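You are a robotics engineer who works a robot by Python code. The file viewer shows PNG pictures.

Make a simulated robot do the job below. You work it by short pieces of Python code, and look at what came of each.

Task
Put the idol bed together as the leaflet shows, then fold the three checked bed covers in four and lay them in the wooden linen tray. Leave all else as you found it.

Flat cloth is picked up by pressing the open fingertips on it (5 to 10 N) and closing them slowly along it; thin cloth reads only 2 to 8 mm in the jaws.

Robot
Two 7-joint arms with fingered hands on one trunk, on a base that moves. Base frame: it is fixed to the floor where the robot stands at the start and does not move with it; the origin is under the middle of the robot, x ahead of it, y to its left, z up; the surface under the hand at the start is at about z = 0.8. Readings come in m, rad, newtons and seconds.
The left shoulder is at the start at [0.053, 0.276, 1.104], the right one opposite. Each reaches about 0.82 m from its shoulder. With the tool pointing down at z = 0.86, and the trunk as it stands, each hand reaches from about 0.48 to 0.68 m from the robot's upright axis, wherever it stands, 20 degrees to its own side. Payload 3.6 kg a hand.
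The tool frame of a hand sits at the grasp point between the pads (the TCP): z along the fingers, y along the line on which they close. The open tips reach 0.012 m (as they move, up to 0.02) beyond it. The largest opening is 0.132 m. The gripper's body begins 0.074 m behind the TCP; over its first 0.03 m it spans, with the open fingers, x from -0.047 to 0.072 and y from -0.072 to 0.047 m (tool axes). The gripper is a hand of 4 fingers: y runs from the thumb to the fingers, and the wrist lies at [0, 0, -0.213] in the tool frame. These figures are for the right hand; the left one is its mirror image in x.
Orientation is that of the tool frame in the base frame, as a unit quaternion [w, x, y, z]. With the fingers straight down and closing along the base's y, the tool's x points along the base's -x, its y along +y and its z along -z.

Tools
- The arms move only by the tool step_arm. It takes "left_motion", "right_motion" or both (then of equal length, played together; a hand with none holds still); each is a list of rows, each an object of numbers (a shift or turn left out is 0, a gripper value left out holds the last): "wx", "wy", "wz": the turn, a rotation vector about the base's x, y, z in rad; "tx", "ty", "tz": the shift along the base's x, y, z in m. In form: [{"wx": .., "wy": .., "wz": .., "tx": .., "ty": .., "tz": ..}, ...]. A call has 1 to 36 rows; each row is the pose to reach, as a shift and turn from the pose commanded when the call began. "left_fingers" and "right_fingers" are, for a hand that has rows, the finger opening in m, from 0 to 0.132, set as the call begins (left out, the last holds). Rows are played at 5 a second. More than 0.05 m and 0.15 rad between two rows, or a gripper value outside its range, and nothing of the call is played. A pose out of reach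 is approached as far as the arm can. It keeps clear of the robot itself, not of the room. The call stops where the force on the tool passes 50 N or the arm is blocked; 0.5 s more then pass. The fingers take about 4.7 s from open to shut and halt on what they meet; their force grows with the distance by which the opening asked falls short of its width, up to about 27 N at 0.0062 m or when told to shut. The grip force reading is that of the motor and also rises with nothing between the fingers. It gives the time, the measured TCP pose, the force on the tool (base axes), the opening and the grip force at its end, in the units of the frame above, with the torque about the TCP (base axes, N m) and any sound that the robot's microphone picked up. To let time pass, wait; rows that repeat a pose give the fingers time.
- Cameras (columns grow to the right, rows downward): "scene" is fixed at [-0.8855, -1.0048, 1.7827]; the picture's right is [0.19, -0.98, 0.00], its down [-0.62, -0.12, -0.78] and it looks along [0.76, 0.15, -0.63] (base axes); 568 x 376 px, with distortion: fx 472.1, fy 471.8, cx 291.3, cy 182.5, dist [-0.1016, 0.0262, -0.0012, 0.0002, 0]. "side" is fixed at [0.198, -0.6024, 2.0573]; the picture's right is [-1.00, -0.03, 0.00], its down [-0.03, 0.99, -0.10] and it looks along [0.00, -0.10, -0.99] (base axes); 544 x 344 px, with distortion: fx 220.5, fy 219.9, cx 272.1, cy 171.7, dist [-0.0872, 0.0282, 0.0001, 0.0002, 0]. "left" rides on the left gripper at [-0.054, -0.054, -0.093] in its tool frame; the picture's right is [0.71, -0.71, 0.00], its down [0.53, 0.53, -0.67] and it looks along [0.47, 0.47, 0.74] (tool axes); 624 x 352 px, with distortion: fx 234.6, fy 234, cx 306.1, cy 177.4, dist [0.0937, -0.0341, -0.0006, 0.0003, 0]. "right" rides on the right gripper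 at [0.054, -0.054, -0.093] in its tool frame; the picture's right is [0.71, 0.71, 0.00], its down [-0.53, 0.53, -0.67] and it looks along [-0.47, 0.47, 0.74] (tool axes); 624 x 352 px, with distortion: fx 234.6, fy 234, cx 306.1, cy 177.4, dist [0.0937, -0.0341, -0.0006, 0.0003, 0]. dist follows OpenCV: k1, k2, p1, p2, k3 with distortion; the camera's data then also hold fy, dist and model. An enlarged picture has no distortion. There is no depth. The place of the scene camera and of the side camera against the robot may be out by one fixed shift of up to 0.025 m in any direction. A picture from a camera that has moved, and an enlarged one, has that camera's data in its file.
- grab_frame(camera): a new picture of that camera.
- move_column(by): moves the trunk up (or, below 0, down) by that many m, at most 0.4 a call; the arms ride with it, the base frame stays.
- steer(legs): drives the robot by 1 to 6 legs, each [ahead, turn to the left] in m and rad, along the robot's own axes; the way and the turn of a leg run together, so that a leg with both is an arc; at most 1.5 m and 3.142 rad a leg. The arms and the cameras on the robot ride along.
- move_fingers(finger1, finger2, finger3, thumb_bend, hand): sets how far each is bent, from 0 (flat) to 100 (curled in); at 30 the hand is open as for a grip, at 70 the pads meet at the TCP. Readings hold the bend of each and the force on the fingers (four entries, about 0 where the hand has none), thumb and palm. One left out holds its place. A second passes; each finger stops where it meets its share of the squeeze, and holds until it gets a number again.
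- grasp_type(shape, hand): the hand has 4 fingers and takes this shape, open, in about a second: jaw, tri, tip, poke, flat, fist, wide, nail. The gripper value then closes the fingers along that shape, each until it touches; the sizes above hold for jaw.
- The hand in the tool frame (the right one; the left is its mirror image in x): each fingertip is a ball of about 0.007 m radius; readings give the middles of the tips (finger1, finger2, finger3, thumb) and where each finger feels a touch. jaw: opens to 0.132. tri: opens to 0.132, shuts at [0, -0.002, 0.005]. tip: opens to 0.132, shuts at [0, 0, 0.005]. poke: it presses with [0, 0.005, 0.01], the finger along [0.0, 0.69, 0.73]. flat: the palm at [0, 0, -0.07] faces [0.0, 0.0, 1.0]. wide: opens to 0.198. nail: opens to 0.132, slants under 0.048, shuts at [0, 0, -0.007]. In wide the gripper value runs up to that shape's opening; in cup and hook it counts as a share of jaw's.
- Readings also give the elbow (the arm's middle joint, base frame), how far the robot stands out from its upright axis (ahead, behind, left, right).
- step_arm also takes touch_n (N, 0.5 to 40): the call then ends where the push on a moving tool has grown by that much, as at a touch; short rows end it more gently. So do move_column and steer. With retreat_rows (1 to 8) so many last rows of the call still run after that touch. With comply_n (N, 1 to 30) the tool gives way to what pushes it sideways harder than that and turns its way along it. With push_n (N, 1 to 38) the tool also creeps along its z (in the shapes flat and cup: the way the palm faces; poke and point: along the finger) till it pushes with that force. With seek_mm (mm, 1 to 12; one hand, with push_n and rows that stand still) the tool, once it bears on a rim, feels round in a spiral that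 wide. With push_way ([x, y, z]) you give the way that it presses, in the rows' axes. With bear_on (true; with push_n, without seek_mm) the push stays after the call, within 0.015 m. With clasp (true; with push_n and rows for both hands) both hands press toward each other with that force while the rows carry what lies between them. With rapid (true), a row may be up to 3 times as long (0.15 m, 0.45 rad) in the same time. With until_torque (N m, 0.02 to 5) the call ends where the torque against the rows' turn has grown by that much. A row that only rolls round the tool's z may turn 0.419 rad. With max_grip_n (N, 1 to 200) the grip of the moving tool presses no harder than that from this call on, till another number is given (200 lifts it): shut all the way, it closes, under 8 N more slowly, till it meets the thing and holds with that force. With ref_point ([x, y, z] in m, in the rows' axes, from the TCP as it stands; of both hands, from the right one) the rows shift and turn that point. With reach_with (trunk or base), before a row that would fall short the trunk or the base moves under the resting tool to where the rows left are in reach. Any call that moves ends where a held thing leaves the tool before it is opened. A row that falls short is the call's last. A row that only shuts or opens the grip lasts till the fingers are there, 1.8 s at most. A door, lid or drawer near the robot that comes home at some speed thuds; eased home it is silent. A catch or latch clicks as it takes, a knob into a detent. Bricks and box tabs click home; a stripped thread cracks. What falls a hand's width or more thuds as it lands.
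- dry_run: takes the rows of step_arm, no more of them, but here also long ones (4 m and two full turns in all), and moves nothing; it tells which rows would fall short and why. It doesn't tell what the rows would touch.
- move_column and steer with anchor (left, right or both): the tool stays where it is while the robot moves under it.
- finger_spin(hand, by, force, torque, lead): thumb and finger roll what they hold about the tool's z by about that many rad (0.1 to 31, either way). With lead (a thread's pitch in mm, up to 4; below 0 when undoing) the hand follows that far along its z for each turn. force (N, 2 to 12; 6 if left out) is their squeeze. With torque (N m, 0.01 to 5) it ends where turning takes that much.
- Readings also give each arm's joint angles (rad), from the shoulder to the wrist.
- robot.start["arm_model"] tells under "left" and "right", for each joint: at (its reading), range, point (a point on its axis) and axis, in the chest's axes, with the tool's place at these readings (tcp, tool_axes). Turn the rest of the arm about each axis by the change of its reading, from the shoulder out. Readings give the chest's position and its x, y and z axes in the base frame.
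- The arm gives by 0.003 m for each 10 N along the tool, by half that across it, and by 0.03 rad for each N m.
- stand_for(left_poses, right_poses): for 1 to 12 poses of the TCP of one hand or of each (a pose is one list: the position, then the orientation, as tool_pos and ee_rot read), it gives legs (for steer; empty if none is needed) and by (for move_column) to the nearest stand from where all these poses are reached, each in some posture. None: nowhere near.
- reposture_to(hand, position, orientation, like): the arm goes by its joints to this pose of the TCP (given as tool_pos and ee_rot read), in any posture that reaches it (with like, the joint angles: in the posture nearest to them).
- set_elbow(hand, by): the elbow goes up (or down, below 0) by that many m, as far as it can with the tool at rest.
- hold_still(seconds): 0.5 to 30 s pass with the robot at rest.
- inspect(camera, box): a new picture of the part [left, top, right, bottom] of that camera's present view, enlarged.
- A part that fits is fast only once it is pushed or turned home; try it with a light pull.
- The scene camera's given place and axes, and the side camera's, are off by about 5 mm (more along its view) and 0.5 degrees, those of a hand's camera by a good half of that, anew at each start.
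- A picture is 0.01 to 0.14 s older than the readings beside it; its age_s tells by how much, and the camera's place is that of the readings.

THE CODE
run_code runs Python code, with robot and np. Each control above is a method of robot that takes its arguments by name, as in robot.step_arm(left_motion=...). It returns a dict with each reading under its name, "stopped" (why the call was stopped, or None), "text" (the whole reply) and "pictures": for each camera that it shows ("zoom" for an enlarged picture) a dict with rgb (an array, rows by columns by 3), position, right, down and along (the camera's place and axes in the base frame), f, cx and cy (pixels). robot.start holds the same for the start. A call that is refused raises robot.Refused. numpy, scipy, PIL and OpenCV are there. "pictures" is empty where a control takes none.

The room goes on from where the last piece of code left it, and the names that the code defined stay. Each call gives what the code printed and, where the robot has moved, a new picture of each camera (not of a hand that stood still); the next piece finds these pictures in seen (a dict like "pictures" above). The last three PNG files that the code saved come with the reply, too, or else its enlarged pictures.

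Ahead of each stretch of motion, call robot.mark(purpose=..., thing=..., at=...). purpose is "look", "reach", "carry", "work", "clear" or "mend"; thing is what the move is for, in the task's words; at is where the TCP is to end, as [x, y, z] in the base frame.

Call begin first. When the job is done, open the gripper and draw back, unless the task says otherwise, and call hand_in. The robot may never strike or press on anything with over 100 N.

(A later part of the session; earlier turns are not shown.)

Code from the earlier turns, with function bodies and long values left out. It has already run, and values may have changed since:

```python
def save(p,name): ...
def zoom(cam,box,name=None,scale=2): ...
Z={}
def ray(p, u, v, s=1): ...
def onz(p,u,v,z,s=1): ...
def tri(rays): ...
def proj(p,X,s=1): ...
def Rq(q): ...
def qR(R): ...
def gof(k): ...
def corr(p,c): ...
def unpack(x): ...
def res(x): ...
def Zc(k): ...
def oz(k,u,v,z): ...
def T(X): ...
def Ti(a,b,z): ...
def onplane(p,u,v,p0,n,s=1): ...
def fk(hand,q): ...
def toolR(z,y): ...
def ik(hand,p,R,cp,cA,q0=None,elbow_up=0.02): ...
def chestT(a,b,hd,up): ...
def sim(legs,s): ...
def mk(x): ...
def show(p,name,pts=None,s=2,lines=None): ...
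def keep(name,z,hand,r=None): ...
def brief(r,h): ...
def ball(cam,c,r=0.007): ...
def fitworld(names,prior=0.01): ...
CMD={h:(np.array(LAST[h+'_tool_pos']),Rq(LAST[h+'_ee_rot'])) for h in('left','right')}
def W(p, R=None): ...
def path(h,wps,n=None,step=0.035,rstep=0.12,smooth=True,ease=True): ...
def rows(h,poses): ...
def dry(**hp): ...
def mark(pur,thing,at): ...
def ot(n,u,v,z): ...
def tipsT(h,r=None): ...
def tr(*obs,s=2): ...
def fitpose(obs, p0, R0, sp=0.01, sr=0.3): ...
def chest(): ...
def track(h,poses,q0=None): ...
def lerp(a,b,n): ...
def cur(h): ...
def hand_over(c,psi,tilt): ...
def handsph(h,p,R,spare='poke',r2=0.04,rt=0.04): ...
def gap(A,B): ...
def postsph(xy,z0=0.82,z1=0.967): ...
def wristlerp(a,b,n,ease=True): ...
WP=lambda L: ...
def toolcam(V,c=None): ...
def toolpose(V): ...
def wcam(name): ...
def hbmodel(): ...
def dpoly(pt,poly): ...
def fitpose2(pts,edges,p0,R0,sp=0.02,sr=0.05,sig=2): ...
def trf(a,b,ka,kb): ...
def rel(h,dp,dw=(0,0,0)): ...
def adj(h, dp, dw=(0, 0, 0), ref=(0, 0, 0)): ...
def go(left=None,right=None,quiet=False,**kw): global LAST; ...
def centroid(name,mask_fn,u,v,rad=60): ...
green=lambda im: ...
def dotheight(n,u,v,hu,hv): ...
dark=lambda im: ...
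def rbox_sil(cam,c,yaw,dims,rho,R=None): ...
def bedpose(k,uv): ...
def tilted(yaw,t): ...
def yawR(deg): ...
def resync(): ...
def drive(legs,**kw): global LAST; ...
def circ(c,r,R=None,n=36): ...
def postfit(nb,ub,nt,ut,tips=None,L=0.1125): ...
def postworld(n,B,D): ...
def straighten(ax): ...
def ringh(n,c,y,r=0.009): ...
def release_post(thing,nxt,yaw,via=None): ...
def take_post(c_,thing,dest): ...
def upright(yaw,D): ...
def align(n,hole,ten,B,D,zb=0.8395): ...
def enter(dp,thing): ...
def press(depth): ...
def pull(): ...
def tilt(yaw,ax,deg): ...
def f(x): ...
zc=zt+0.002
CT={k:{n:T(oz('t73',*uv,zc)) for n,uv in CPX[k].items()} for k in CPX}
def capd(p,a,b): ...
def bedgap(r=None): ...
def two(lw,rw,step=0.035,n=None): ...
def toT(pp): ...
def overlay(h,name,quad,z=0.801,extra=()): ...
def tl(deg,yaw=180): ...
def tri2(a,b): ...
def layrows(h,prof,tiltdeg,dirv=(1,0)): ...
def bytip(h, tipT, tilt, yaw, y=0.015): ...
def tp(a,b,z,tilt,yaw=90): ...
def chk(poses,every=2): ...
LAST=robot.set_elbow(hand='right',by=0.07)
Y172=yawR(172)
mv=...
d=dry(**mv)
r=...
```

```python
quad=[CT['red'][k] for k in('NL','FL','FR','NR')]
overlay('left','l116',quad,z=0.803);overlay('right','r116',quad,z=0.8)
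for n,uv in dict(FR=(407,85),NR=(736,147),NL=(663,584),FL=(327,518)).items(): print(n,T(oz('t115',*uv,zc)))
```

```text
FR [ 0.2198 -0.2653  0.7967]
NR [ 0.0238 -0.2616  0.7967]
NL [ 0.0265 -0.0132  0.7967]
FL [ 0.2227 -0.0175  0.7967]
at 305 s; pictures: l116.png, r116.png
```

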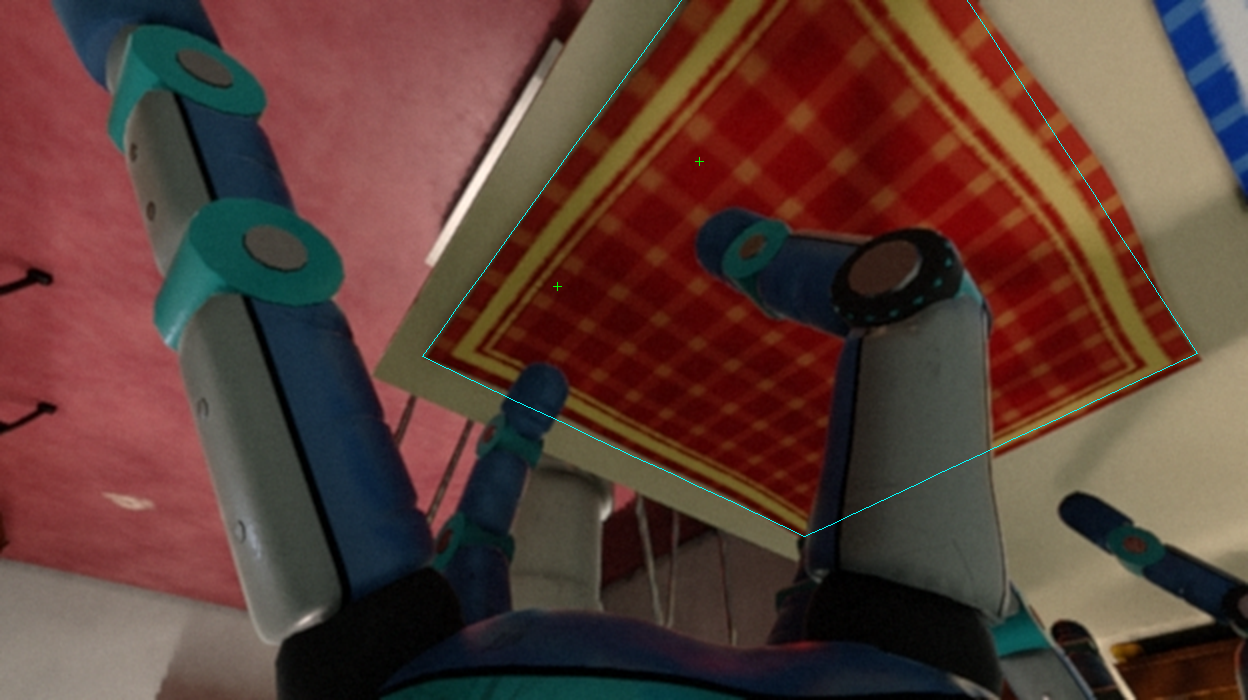

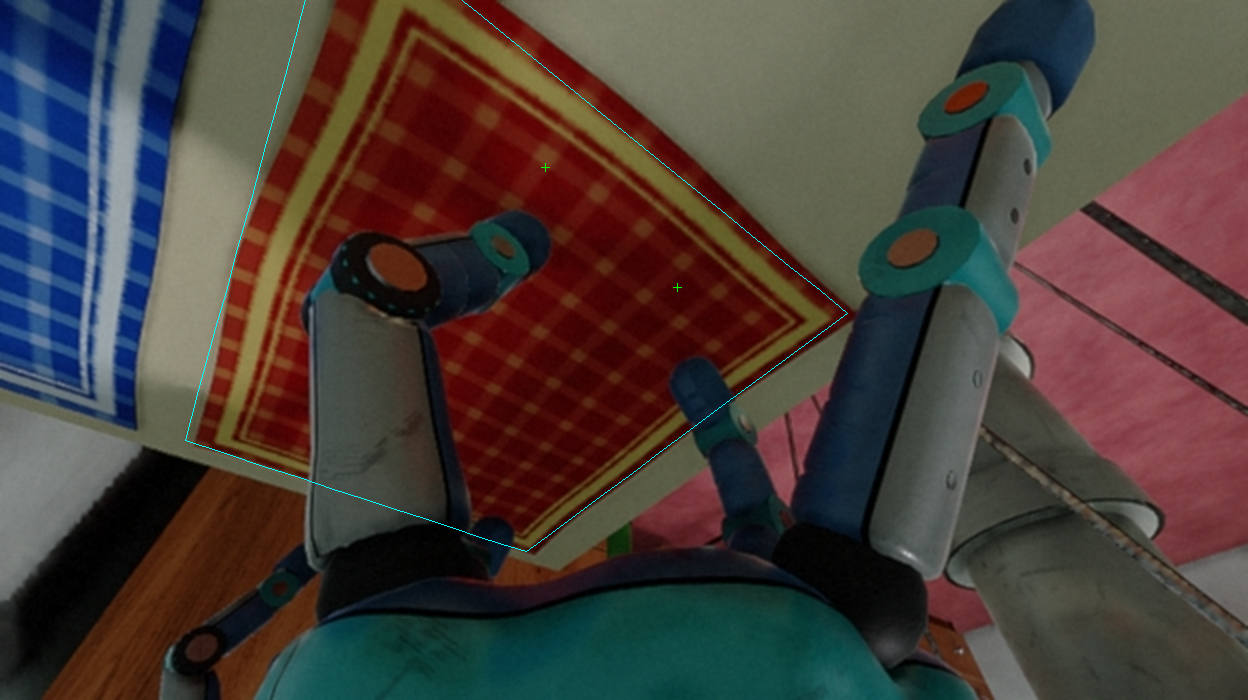

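```python
for z in(0.798,0.801):
    print('R',z,'NR',ot('r116',851,318,z),'near',ot('r116',770,375,z),'far',ot('r116',333,2,z),ot('r116',300,92,z),'FL',ot('r116',198,437,z),'NL',ot('r116',535,556,z))
for z in(0.801,0.804):
    print('L',z,'NL',ot('l116',426,356,z),'near',ot('l116',490,388,z),'far',ot('l116',972,2,z),ot('l116',1030,90,z),'FR',ot('l116',1201,361,z))
print(tipsT('left'),tipsT('right'))
```

```text
R 0.798 NR [ 0.0231 -0.2569  0.798 ] near [ 0.0247 -0.2159  0.798 ] far [ 0.2182 -0.2405  0.798 ] [ 0.2198 -0.2134  0.798 ] FL [ 0.222  -0.0183  0.798 ] NL [ 0.0209 -0.0035  0.798 ]
R 0.801 NR [ 0.026  -0.2576  0.801 ] near [ 0.0276 -0.2175  0.801 ] far [ 0.2173 -0.2416  0.801 ] [ 0.2188 -0.215   0.801 ] FL [ 0.221  -0.0238  0.801 ] NL [ 0.0239 -0.0093  0.801 ]
L 0.801 NL [ 0.0284 -0.0227  0.801 ] near [ 0.027  -0.0528  0.801 ] far [ 0.2248 -0.0841  0.801 ] [ 0.2246 -0.1167  0.801 ] FR [ 0.2216 -0.2834  0.801 ]
L 0.804 NL [ 0.0315 -0.0223  0.804 ] near [ 0.0302 -0.0518  0.804 ] far [ 0.2239 -0.0825  0.804 ] [ 0.2237 -0.1144  0.804 ] FR [ 0.2208 -0.2777  0.804 ]
[[ 0.136   0.043   0.8682]
 [ 0.0919 -0.047   0.8552]
 [ 0.1092 -0.1482  0.871 ]
 [ 0.1554 -0.0566  0.8557]] [[ 0.1091 -0.3233  0.863 ]
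 [ 0.0903 -0.2277  0.8503]
 [ 0.1348 -0.1404  0.8617]
 [ 0.153  -0.2371  0.8495]]
at 305 s; pictures: none, as the robot has not moved
```

```python
Y170=yawR(170)
mv=two([W([0.124,-0.0505,0.820],Y170)],[W([0.1203,-0.2325,0.816],Y170)],n=4)
r=go(**mv,quiet=True);tq0={h:np.array(r[h+'_torque']) for h in('left','right')};print(r['left_force'],r['right_force'],tq0)
r=go(left=[CMD['left']]*4,right=[CMD['right']]*4,push_n=8)
def share(r,h):
    R=Rq(r[h+'_ee_rot']);return float(R.inv().apply(np.array(r[h+'_torque'])-tq0[h])[0]/max(r[h+'_force'][2],1))
sh={h:share(r,h) for h in('left','right')};print(sh)
if max(abs(v) for v in sh.values())<0.02 and min(r['left_force'][2],r['right_force'][2])>5.5:
    mark('work','red checked bed cover: first fold',CMD['right'][0])
    r=go(left=[CMD['left']]*9,right=[CMD['right']]*9,push_n=8,left_fingers=0.0,right_fingers=0.0)
keep('l117',zoom('left',[100,0,624,296],'l117.png'),'left');keep('r117',zoom('right',[0,0,524,296],'r117.png'),'right');Z['t117']=zoom('side',[225,215,305,285],'t117.png')
```

```text
[-0.6, 0.0, 0.3] [-0.2, 0.2, 0.0] {'left': array([-0.01, -0.09,  0.01]), 'right': array([-0.05, -0.05,  0.  ])}
t 307.9 stopped None left T [ 0.1237 -0.0505  0.8161] F [0.3, 0.6, 8.5] Tq [0.02, 0.03, 0.0] open 0.0513 grip 0.1 tip bend [6.0, 55.0, 5.0, 54.0] ff [0.0, 0.1, 0.1, 0.0, 0.0, 0.0] 
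 tips [[-0.0953, 0.0003, -0.0079], [0.0003, 0.0305, 0.0045], [0.0977, 0.0004, -0.0101], [0.0006, -0.0326, 0.0049]] 
 q [1.255, 0.885, -1.539, 2.065, -1.871, 1.265, 1.314] elbow [0.0724 0.2187 1.1239]
 err [-0.0003  0.     -0.0039] 0.0049
t 307.9 stopped None right T [ 0.1207 -0.2323  0.8124] F [-0.1, -0.3, 7.9] Tq [-0.03, -0.13, 0.01] open 0.0509 grip 0.0 tip bend [8.0, 55.0, 9.0, 55.0] ff [0.0, 0.1, 0.1, 0.0, 0.0, 0.0] 
 tips [[0.0922, -0.0003, -0.0065], [0.0004, 0.0319, 0.0052], [-0.0925, 0.0, -0.0064], [0.0001, -0.0326, 0.0052]] 
 q [1.712, 0.307, -1.89, 1.702, 1.616, -0.944, -1.29] elbow [ 0.1173 -0.4677  1.195 ]
 err [ 0.0004  0.0002 -0.0036] 0.0035
{'left': -0.0145231643876858, 'right': 0.008868130691360353}
t 312.4 stopped None left T [ 0.1249 -0.051   0.8165] F [0.0, 0.4, 10.6] Tq [-0.03, -0.08, 0.0] open 0.0 grip 8.2 tip bend [17.0, 68.0, 26.0, 70.0] ff [0.1, 0.0, 0.0, 0.0, 0.0, 0.1] 
 tips [[-0.0846, 0.0001, 0.0006], [-0.0001, 0.0097, 0.0047], [0.0774, 0.0003, 0.0033], [0.0002, -0.0028, 0.0071]] 
 q [1.257, 0.885, -1.538, 2.063, -1.871, 1.265, 1.312] elbow [0.0723 0.2188 1.1249]
 err [ 0.0012 -0.0005  0.0004] 0.0087
t 312.4 stopped None right T [ 0.1208 -0.2317  0.8131] F [0.1, 1.1, 8.5] Tq [-0.02, 0.0, 0.0] open 0.0 grip 27.3 tip bend [27.0, 69.0, 17.0, 70.0] ff [0.0, 0.1, 0.0, 0.1, 0.0, 0.0] 
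 tips [[0.0757, -0.0009, 0.0045], [-0.0003, 0.0098, 0.0052], [-0.0859, 0.0005, 0.0002], [-0.0004, -0.0044, 0.0051]] 
 q [1.71, 0.307, -1.887, 1.698, 1.62, -0.946, -1.295] elbow [ 0.1173 -0.4677  1.195 ]
 err [0.     0.0006 0.0007] 0.004
at 312 s; pictures: scene, right, left, side, l117.png, r117.png, t117.png
```

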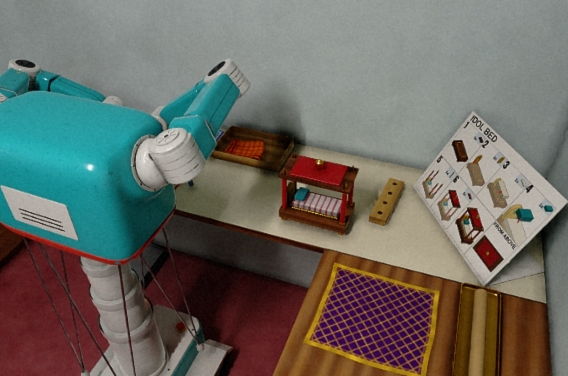

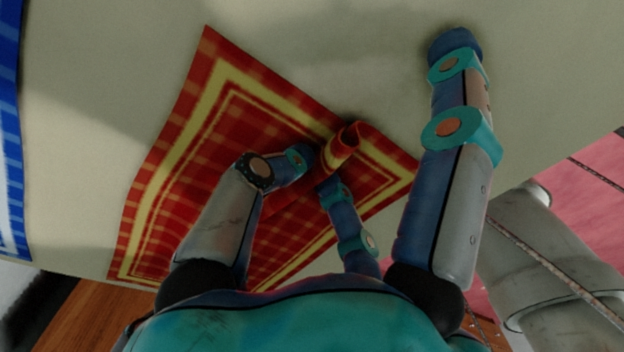

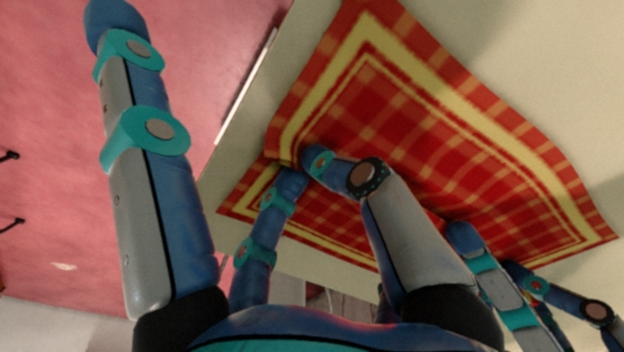

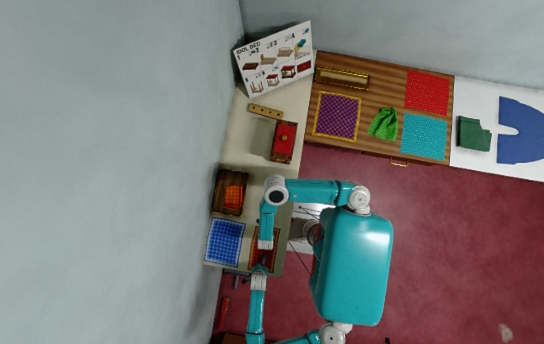

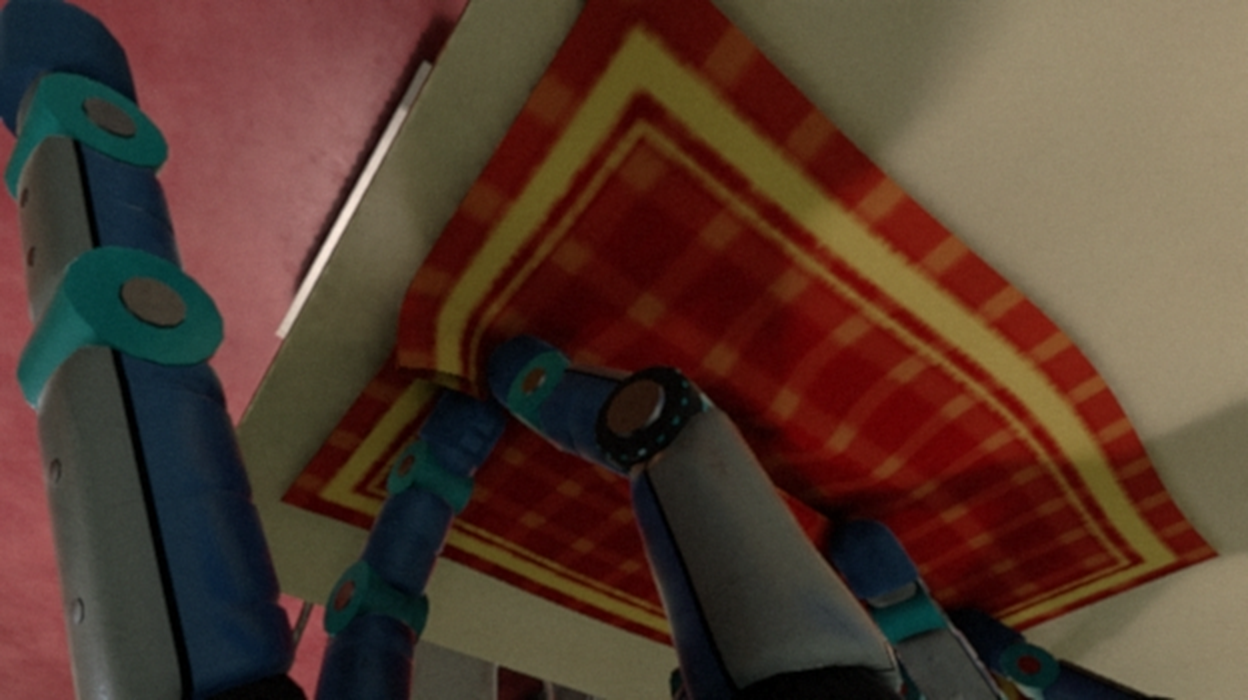

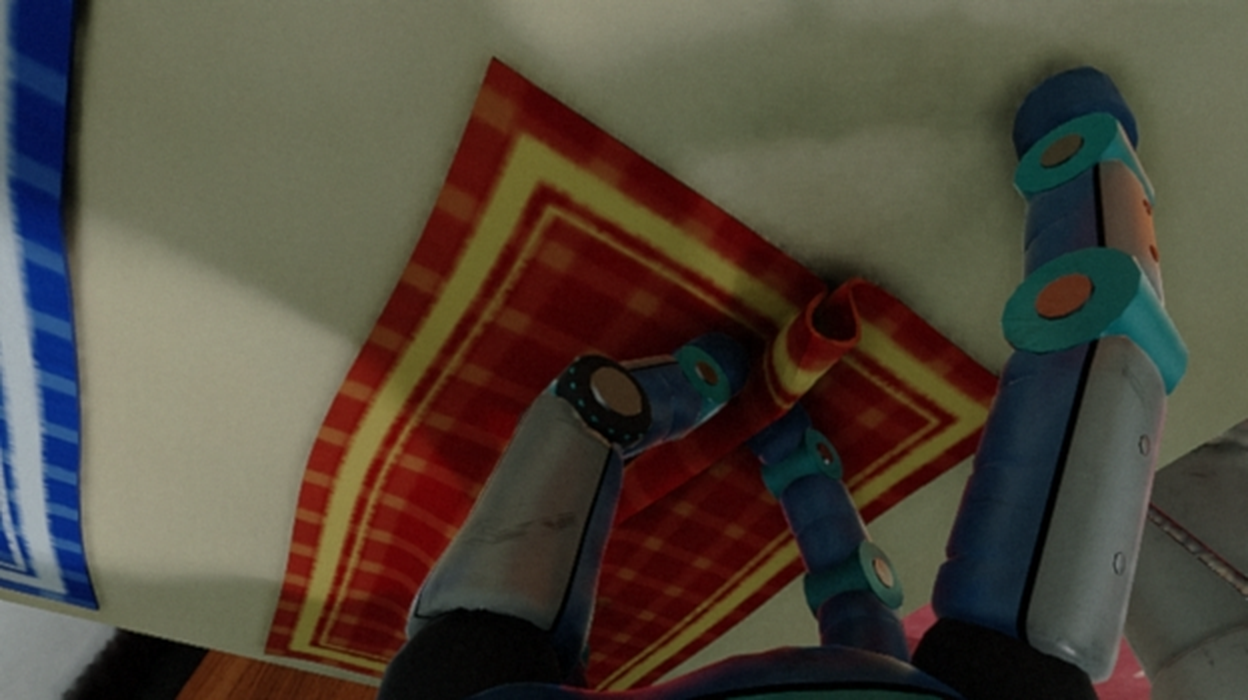

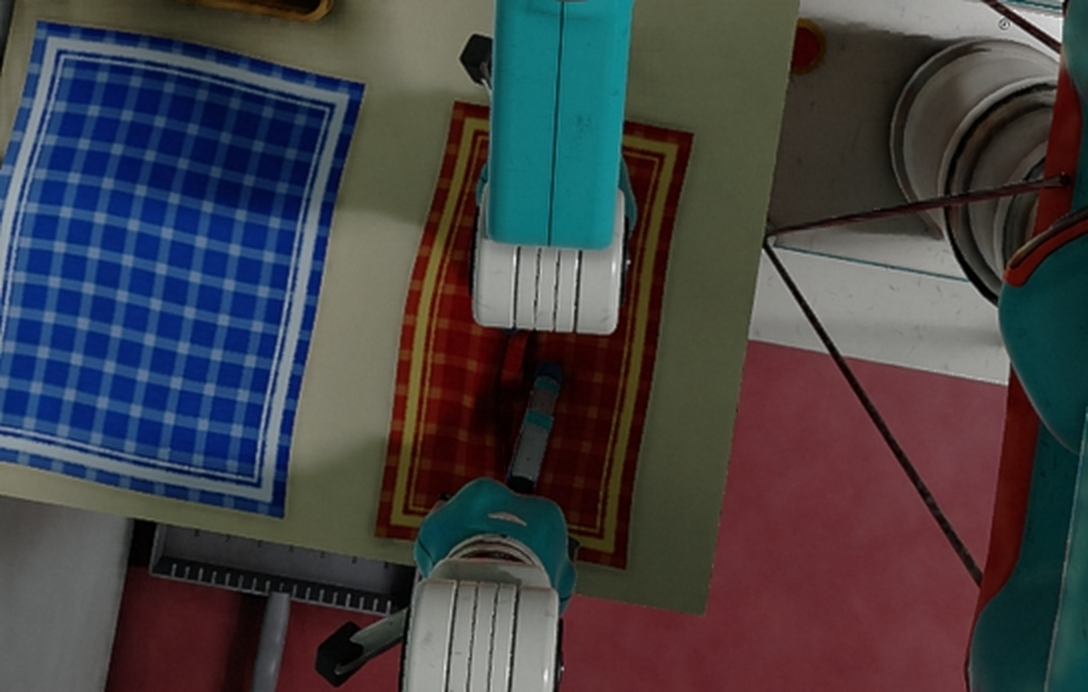

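```python
mv=two([W([0.122,-0.052,0.838]),W([0.075,-0.066,0.903],Y170)],[W([0.118,-0.233,0.834]),W([0.0715,-0.2475,0.899],Y170)],n=8)
d=dry(**mv)
r=go(**mv);resync()
keep('l118',zoom('left',[100,0,624,296],'l118.png'),'left');keep('r118',zoom('right',[0,0,524,296],'r118.png'),'right');Z['t118']=zoom('side',[225,215,305,285],'t118.png')
```

```text
every row is in reach
left fingertips at the last pose, as now bent (base frame): [[0.233, -0.139, 0.899], [0.197, -0.217, 0.894], [0.182, -0.293, 0.897], [0.209, -0.221, 0.893]]
right fingertips at the last pose, as now bent (base frame): [[0.154, -0.473, 0.891], [0.169, -0.398, 0.89], [0.204, -0.319, 0.895], [0.181, -0.402, 0.89]]
t 314.5 stopped None left T [ 0.0741 -0.0649  0.8993] F [-0.3, 0.0, -0.4] Tq [-0.01, -0.06, 0.0] open 0.0 grip 8.4 tip bend [17.0, 68.0, 27.0, 70.0] ff [0.0, 0.0, 0.1, 0.1, 0.0, 0.1] 
 tips [[-0.0846, 0.0001, 0.0006], [-0.0001, 0.0097, 0.0047], [0.076, 0.0001, 0.004], [0.0002, -0.0028, 0.0071]] 
 q [1.381, 0.934, -1.428, 2.321, -1.723, 1.4, 1.508] elbow [0.0753 0.2193 1.1669]
 err [-0.0009  0.0011 -0.0037] 0.0028
t 314.5 stopped None right T [ 0.0711 -0.248   0.8951] F [0.0, 0.3, -0.4] Tq [-0.03, -0.03, 0.0] open 0.0 grip 26.7 tip bend [27.0, 69.0, 17.0, 70.0] ff [0.0, 0.0, 0.1, 0.1, 0.0, 0.1] 
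 tips [[0.0757, -0.0009, 0.0045], [-0.0003, 0.0098, 0.0052], [-0.0859, 0.0005, 0.0002], [-0.0004, -0.0044, 0.0051]] 
 q [1.88, 0.443, -1.794, 2.004, 1.679, -1.005, -1.134] elbow [ 0.1083 -0.4901  1.262 ]
 err [-0.0004 -0.0005 -0.0039] 0.0067
at 315 s; pictures: scene, right, left, side, l118.png, r118.png, t118.png
```

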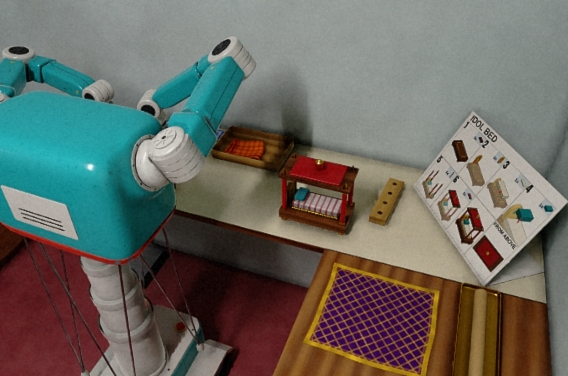

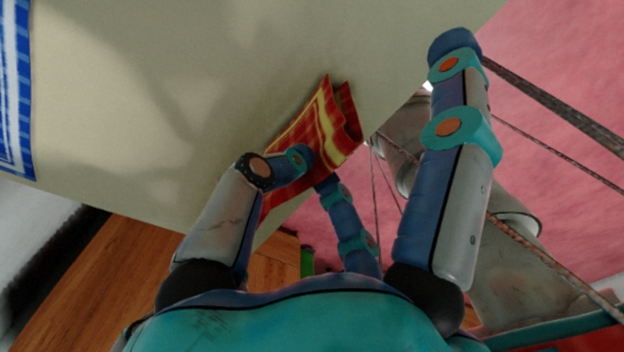

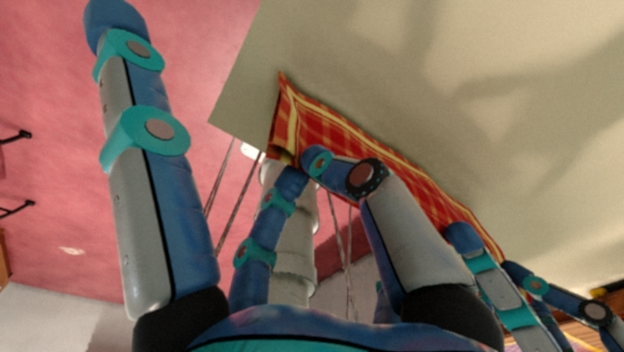

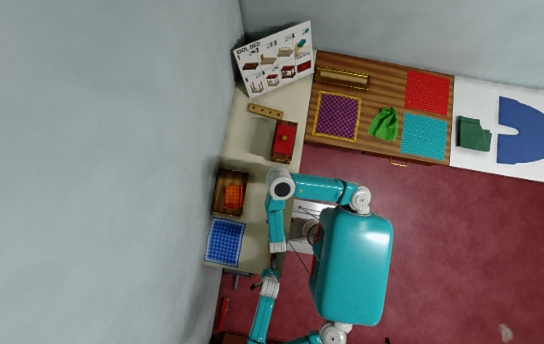

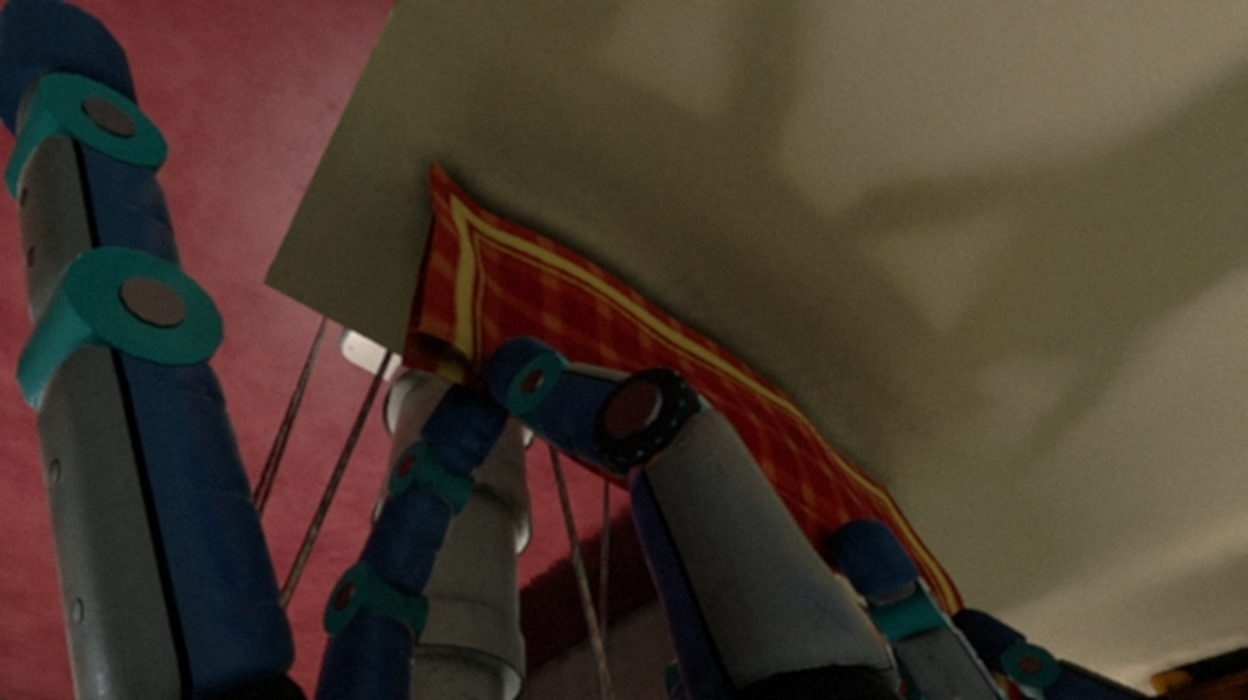

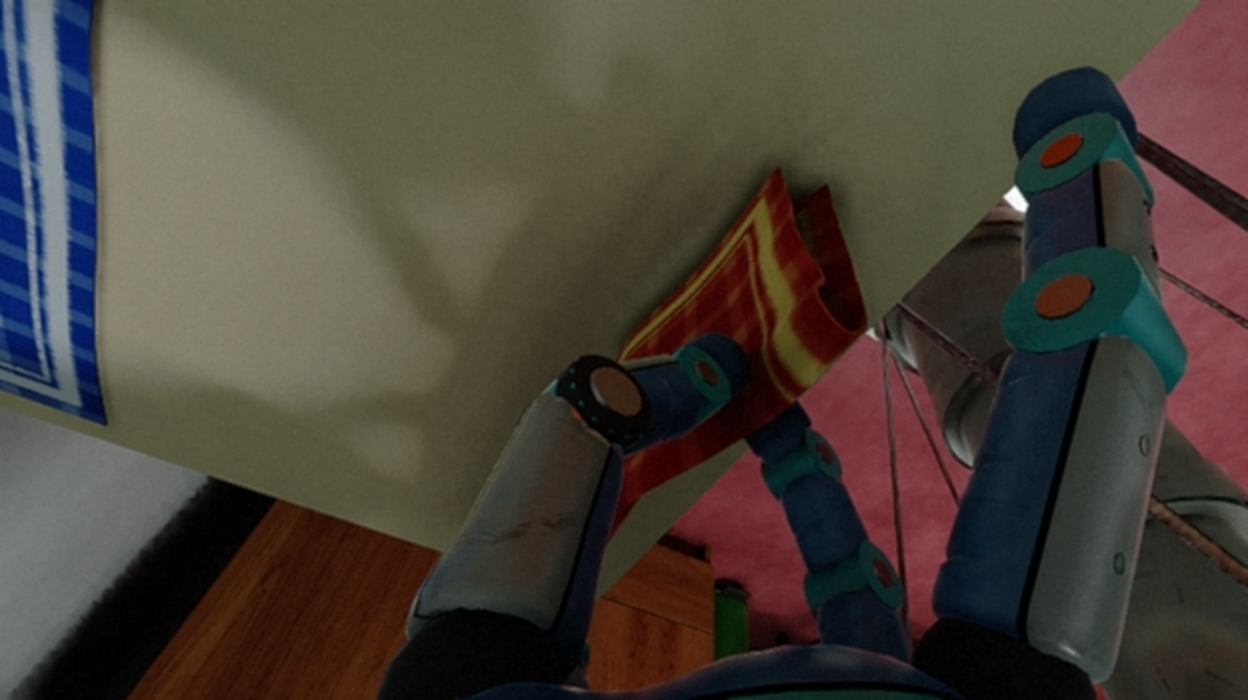

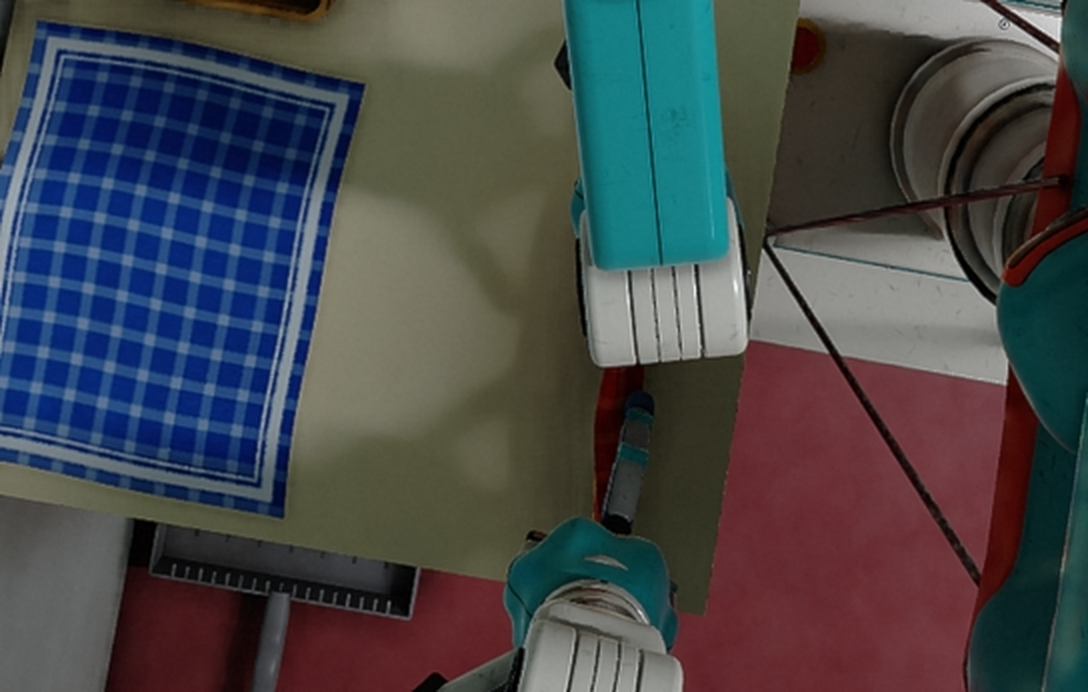

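```python
for z in(0.803,0.81,0.817): print('L corner',ot('l118',437,163,z),'mid',ot('l118',650,305,z),'R far',ot('r118',779,169,z-0.003),'R near',ot('r118',828,185,z-0.003))
print(tri2(('l118',650,305),('t118',597,470)))
prof2=[(0.003,0.004),(0.012,0.003),(0.026,-0.004),(0.041,-0.013),(0.056,-0.024),(0.070,-0.036),(0.082,-0.048),(0.092,-0.058),(0.100,-0.065),(0.105,-0.069)]
for t in(32,24):
    L=layrows('left',prof2,t);R_=layrows('right',prof2,t);d=dry(left=L,right=R_)
    print(min(gap(handsph('left',*toT(a),'tip',0.007,0.007),handsph('right',*toT(b),'tip',0.007,0.007)) for a,b in zip(L,R_)))
```

```text
L corner [ 0.0757 -0.0382  0.803 ] mid [ 0.0775 -0.1284  0.803 ] R far [ 0.0673 -0.271   0.8   ] R near [ 0.051  -0.2761  0.8   ]
L corner [ 0.078  -0.0374  0.81  ] mid [ 0.0797 -0.1243  0.81  ] R far [ 0.0692 -0.2726  0.807 ] R near [ 0.0535 -0.2775  0.807 ]
L corner [ 0.0803 -0.0367  0.817 ] mid [ 0.082  -0.1202  0.817 ] R far [ 0.0711 -0.2741  0.814 ] R near [ 0.056  -0.2789  0.814 ]
(array([ 0.0864, -0.0918,  0.8616]), 0.0099)
every row is in reach
left fingertips at the last pose, as now bent (base frame): [[0.336, -0.154, 0.83], [0.3, -0.231, 0.831], [0.285, -0.306, 0.827], [0.31, -0.234, 0.824]]
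right fingertips at the last pose, as now bent (base frame): [[0.256, -0.487, 0.823], [0.272, -0.412, 0.827], [0.308, -0.334, 0.826], [0.282, -0.415, 0.82]]
0.008595666943186498
every row is in reach
left fingertips at the last pose, as now bent (base frame): [[0.337, -0.154, 0.83], [0.3, -0.231, 0.83], [0.285, -0.306, 0.827], [0.31, -0.234, 0.824]]
right fingertips at the last pose, as now bent (base frame): [[0.257, -0.487, 0.823], [0.272, -0.412, 0.825], [0.308, -0.334, 0.826], [0.283, -0.415, 0.82]]
0.010054897384427068
at 316 s; pictures: scene, side
```

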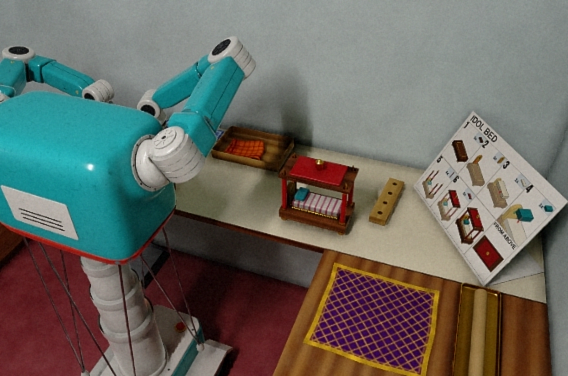

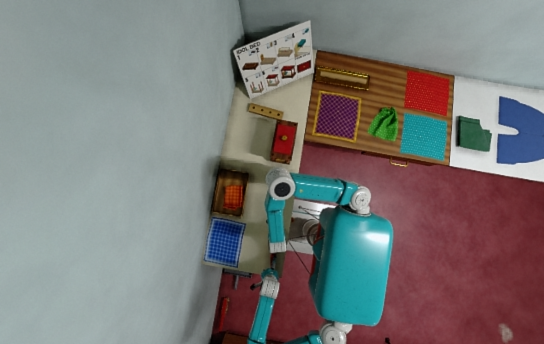

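```python
prof2=[(0.006,-0.001),(0.018,-0.005),(0.033,-0.012),(0.048,-0.022),(0.062,-0.034),(0.075,-0.047),(0.086,-0.058),(0.094,-0.066),(0.098,-0.07)]
L=layrows('left',prof2,32);R_=layrows('right',prof2,32)
r=go(left=L,right=R_)
keep('l119',zoom('left',[100,0,624,296],'l119.png'),'left');keep('r119',zoom('right',[0,0,524,296],'r119.png'),'right');Z['t119']=zoom('side',[225,215,305,285],'t119.png')
```

```text
t 318.0 stopped None left T [ 0.172  -0.0648  0.8292] F [-0.2, -0.8, 0.0] Tq [-0.02, -0.01, 0.01] open 0.0 grip 8.3 tip bend [17.0, 68.0, 27.0, 70.0] ff [0.1, 0.1, 0.0, 0.0, 0.1, 0.0] 
 tips [[-0.0846, 0.0001, 0.0006], [-0.0001, 0.0097, 0.0047], [0.076, 0.0001, 0.004], [0.0002, -0.0028, 0.0071]] 
 q [1.314, 0.574, -1.48, 1.285, -1.274, 1.646, 0.768] elbow [0.1075 0.129  1.105 ]
 err [-0.0002  0.0001 -0.0001] 0.0042
t 318.0 stopped None right T [ 0.1692 -0.2482  0.8251] F [0.7, 2.1, 0.3] Tq [-0.17, 0.02, 0.11] open 0.0 grip 27.1 tip bend [27.0, 68.0, 17.0, 70.0] ff [0.1, 0.0, 0.1, 0.0, 0.1, 0.0] 
 tips [[0.0757, -0.0009, 0.0045], [0.0002, 0.009, 0.0062], [-0.0859, 0.0005, 0.0002], [0.0006, -0.0032, 0.0047]] 
 q [1.463, 0.265, -1.66, 1.004, 2.183, -1.433, -2.108] elbow [ 0.1135 -0.476   1.1171]
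 err [ 0.0001 -0.0002  0.    ] 0.0048
at 318 s; pictures: scene, right, left, side, l119.png, r119.png, t119.png
```

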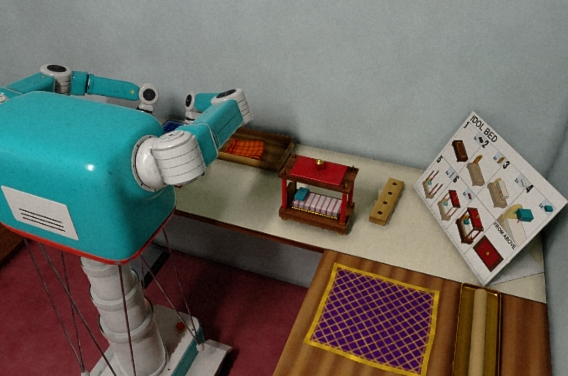

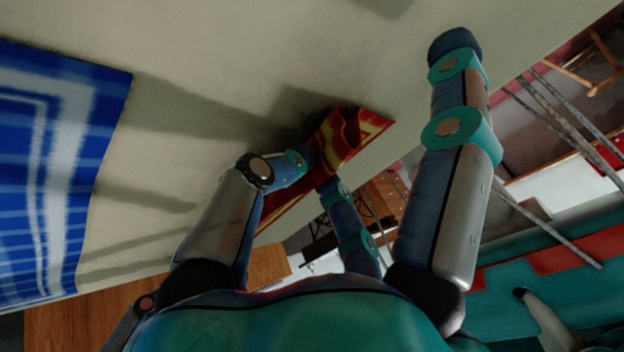

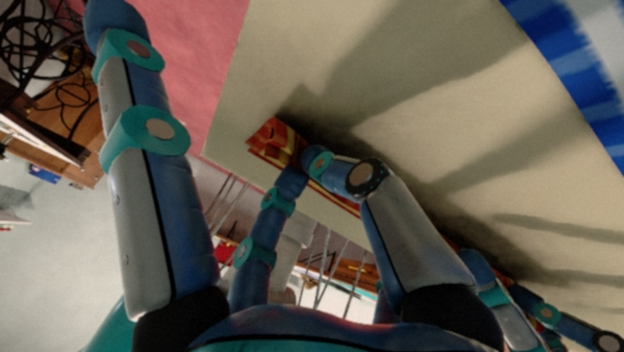

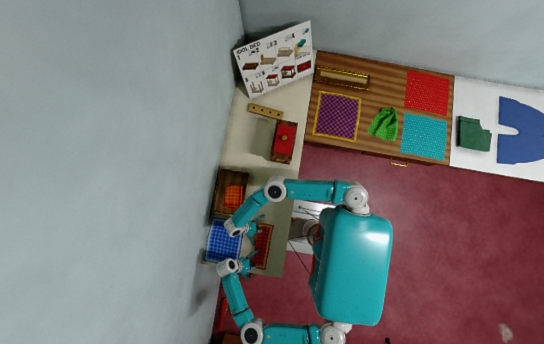

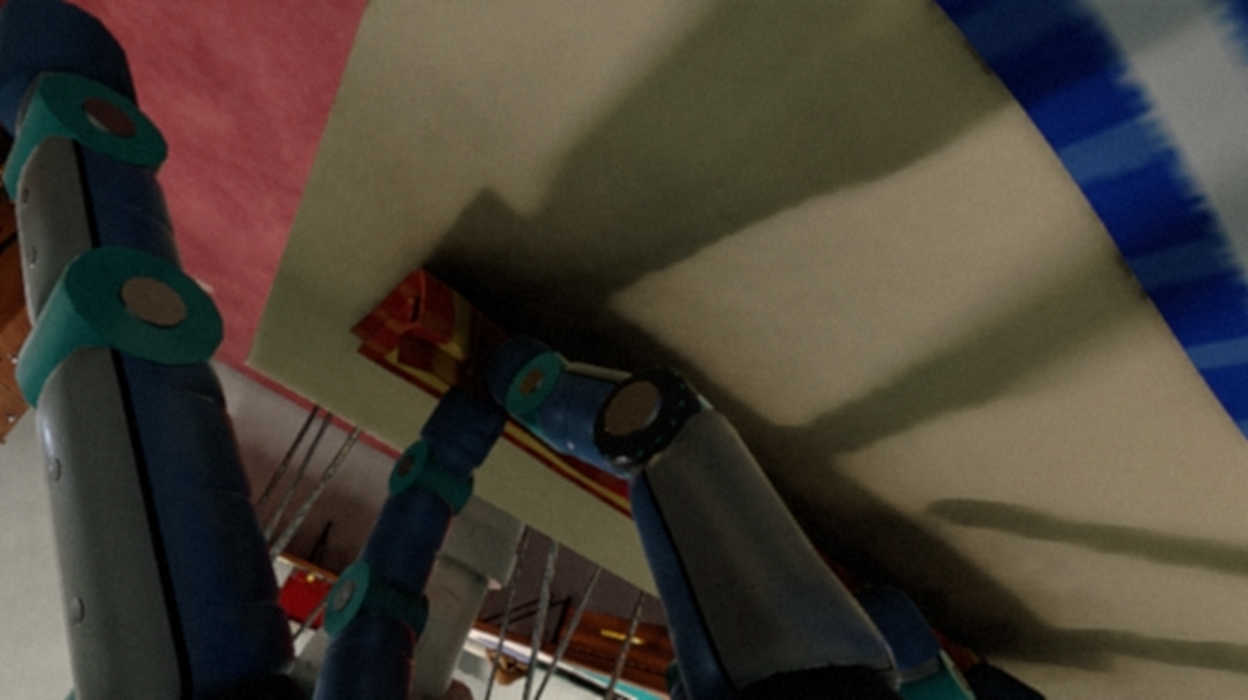

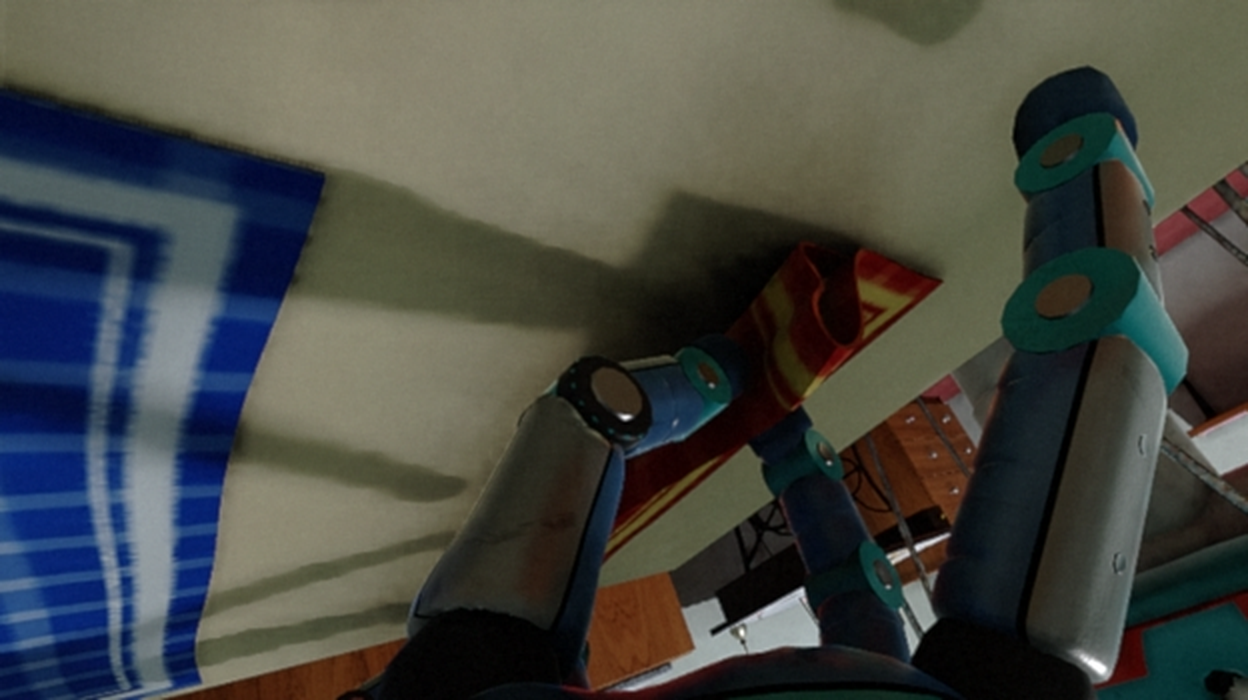

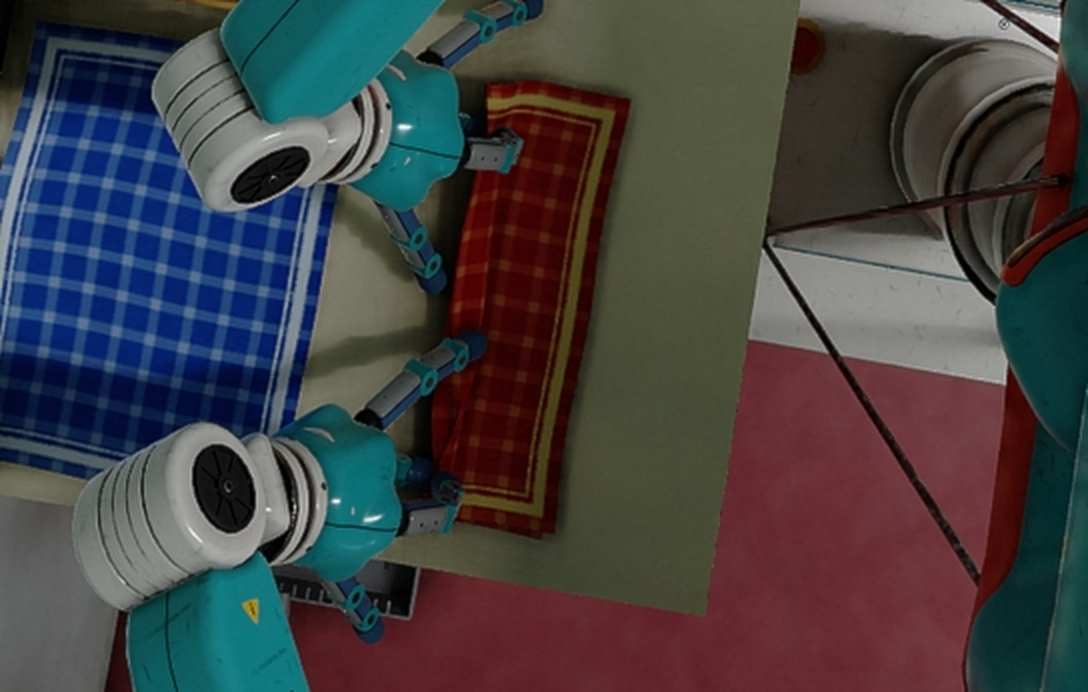

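```python
import inspect
Z['s']=zoom('scene',[170,110,380,250],'a.png')
Z['t']=zoom('side',[190,160,320,290],'b.png')
print(tipsT('left'),tipsT('right'))
brief(LAST,'left');brief(LAST,'right')
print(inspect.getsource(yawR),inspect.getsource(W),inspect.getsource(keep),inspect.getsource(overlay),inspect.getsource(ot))
```

```text
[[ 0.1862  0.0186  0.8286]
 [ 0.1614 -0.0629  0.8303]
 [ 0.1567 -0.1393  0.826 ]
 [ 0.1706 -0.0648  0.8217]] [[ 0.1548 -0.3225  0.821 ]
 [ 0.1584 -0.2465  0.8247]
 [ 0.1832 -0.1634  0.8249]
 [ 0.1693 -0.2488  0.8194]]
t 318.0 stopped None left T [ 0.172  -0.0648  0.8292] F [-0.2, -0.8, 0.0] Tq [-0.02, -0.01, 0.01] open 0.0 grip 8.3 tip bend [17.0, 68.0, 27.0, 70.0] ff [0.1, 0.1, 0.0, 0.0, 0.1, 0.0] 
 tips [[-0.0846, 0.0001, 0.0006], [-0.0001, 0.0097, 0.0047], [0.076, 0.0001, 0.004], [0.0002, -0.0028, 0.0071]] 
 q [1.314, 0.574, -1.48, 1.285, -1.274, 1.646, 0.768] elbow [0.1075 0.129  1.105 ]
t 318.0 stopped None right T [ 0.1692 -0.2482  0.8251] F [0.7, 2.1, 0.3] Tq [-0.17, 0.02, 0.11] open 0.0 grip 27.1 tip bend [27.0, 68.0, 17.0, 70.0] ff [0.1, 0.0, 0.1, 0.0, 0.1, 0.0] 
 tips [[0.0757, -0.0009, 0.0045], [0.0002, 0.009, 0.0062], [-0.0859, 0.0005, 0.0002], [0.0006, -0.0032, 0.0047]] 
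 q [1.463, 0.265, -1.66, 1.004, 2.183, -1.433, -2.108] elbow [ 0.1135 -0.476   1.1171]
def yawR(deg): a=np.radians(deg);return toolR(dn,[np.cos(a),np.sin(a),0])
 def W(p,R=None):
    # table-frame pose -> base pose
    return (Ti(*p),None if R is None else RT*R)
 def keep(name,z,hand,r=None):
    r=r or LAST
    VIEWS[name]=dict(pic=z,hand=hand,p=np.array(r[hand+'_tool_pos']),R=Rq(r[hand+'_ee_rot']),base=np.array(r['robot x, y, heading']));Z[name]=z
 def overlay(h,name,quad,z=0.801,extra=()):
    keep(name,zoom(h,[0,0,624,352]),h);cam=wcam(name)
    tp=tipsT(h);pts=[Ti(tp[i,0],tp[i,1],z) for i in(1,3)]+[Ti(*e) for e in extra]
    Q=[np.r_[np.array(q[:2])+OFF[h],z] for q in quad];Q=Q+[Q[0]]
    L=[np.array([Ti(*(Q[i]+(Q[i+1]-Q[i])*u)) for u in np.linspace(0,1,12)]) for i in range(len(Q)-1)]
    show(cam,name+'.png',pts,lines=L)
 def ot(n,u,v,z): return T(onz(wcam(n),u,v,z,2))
at 318 s; pictures: a.png, b.png
```

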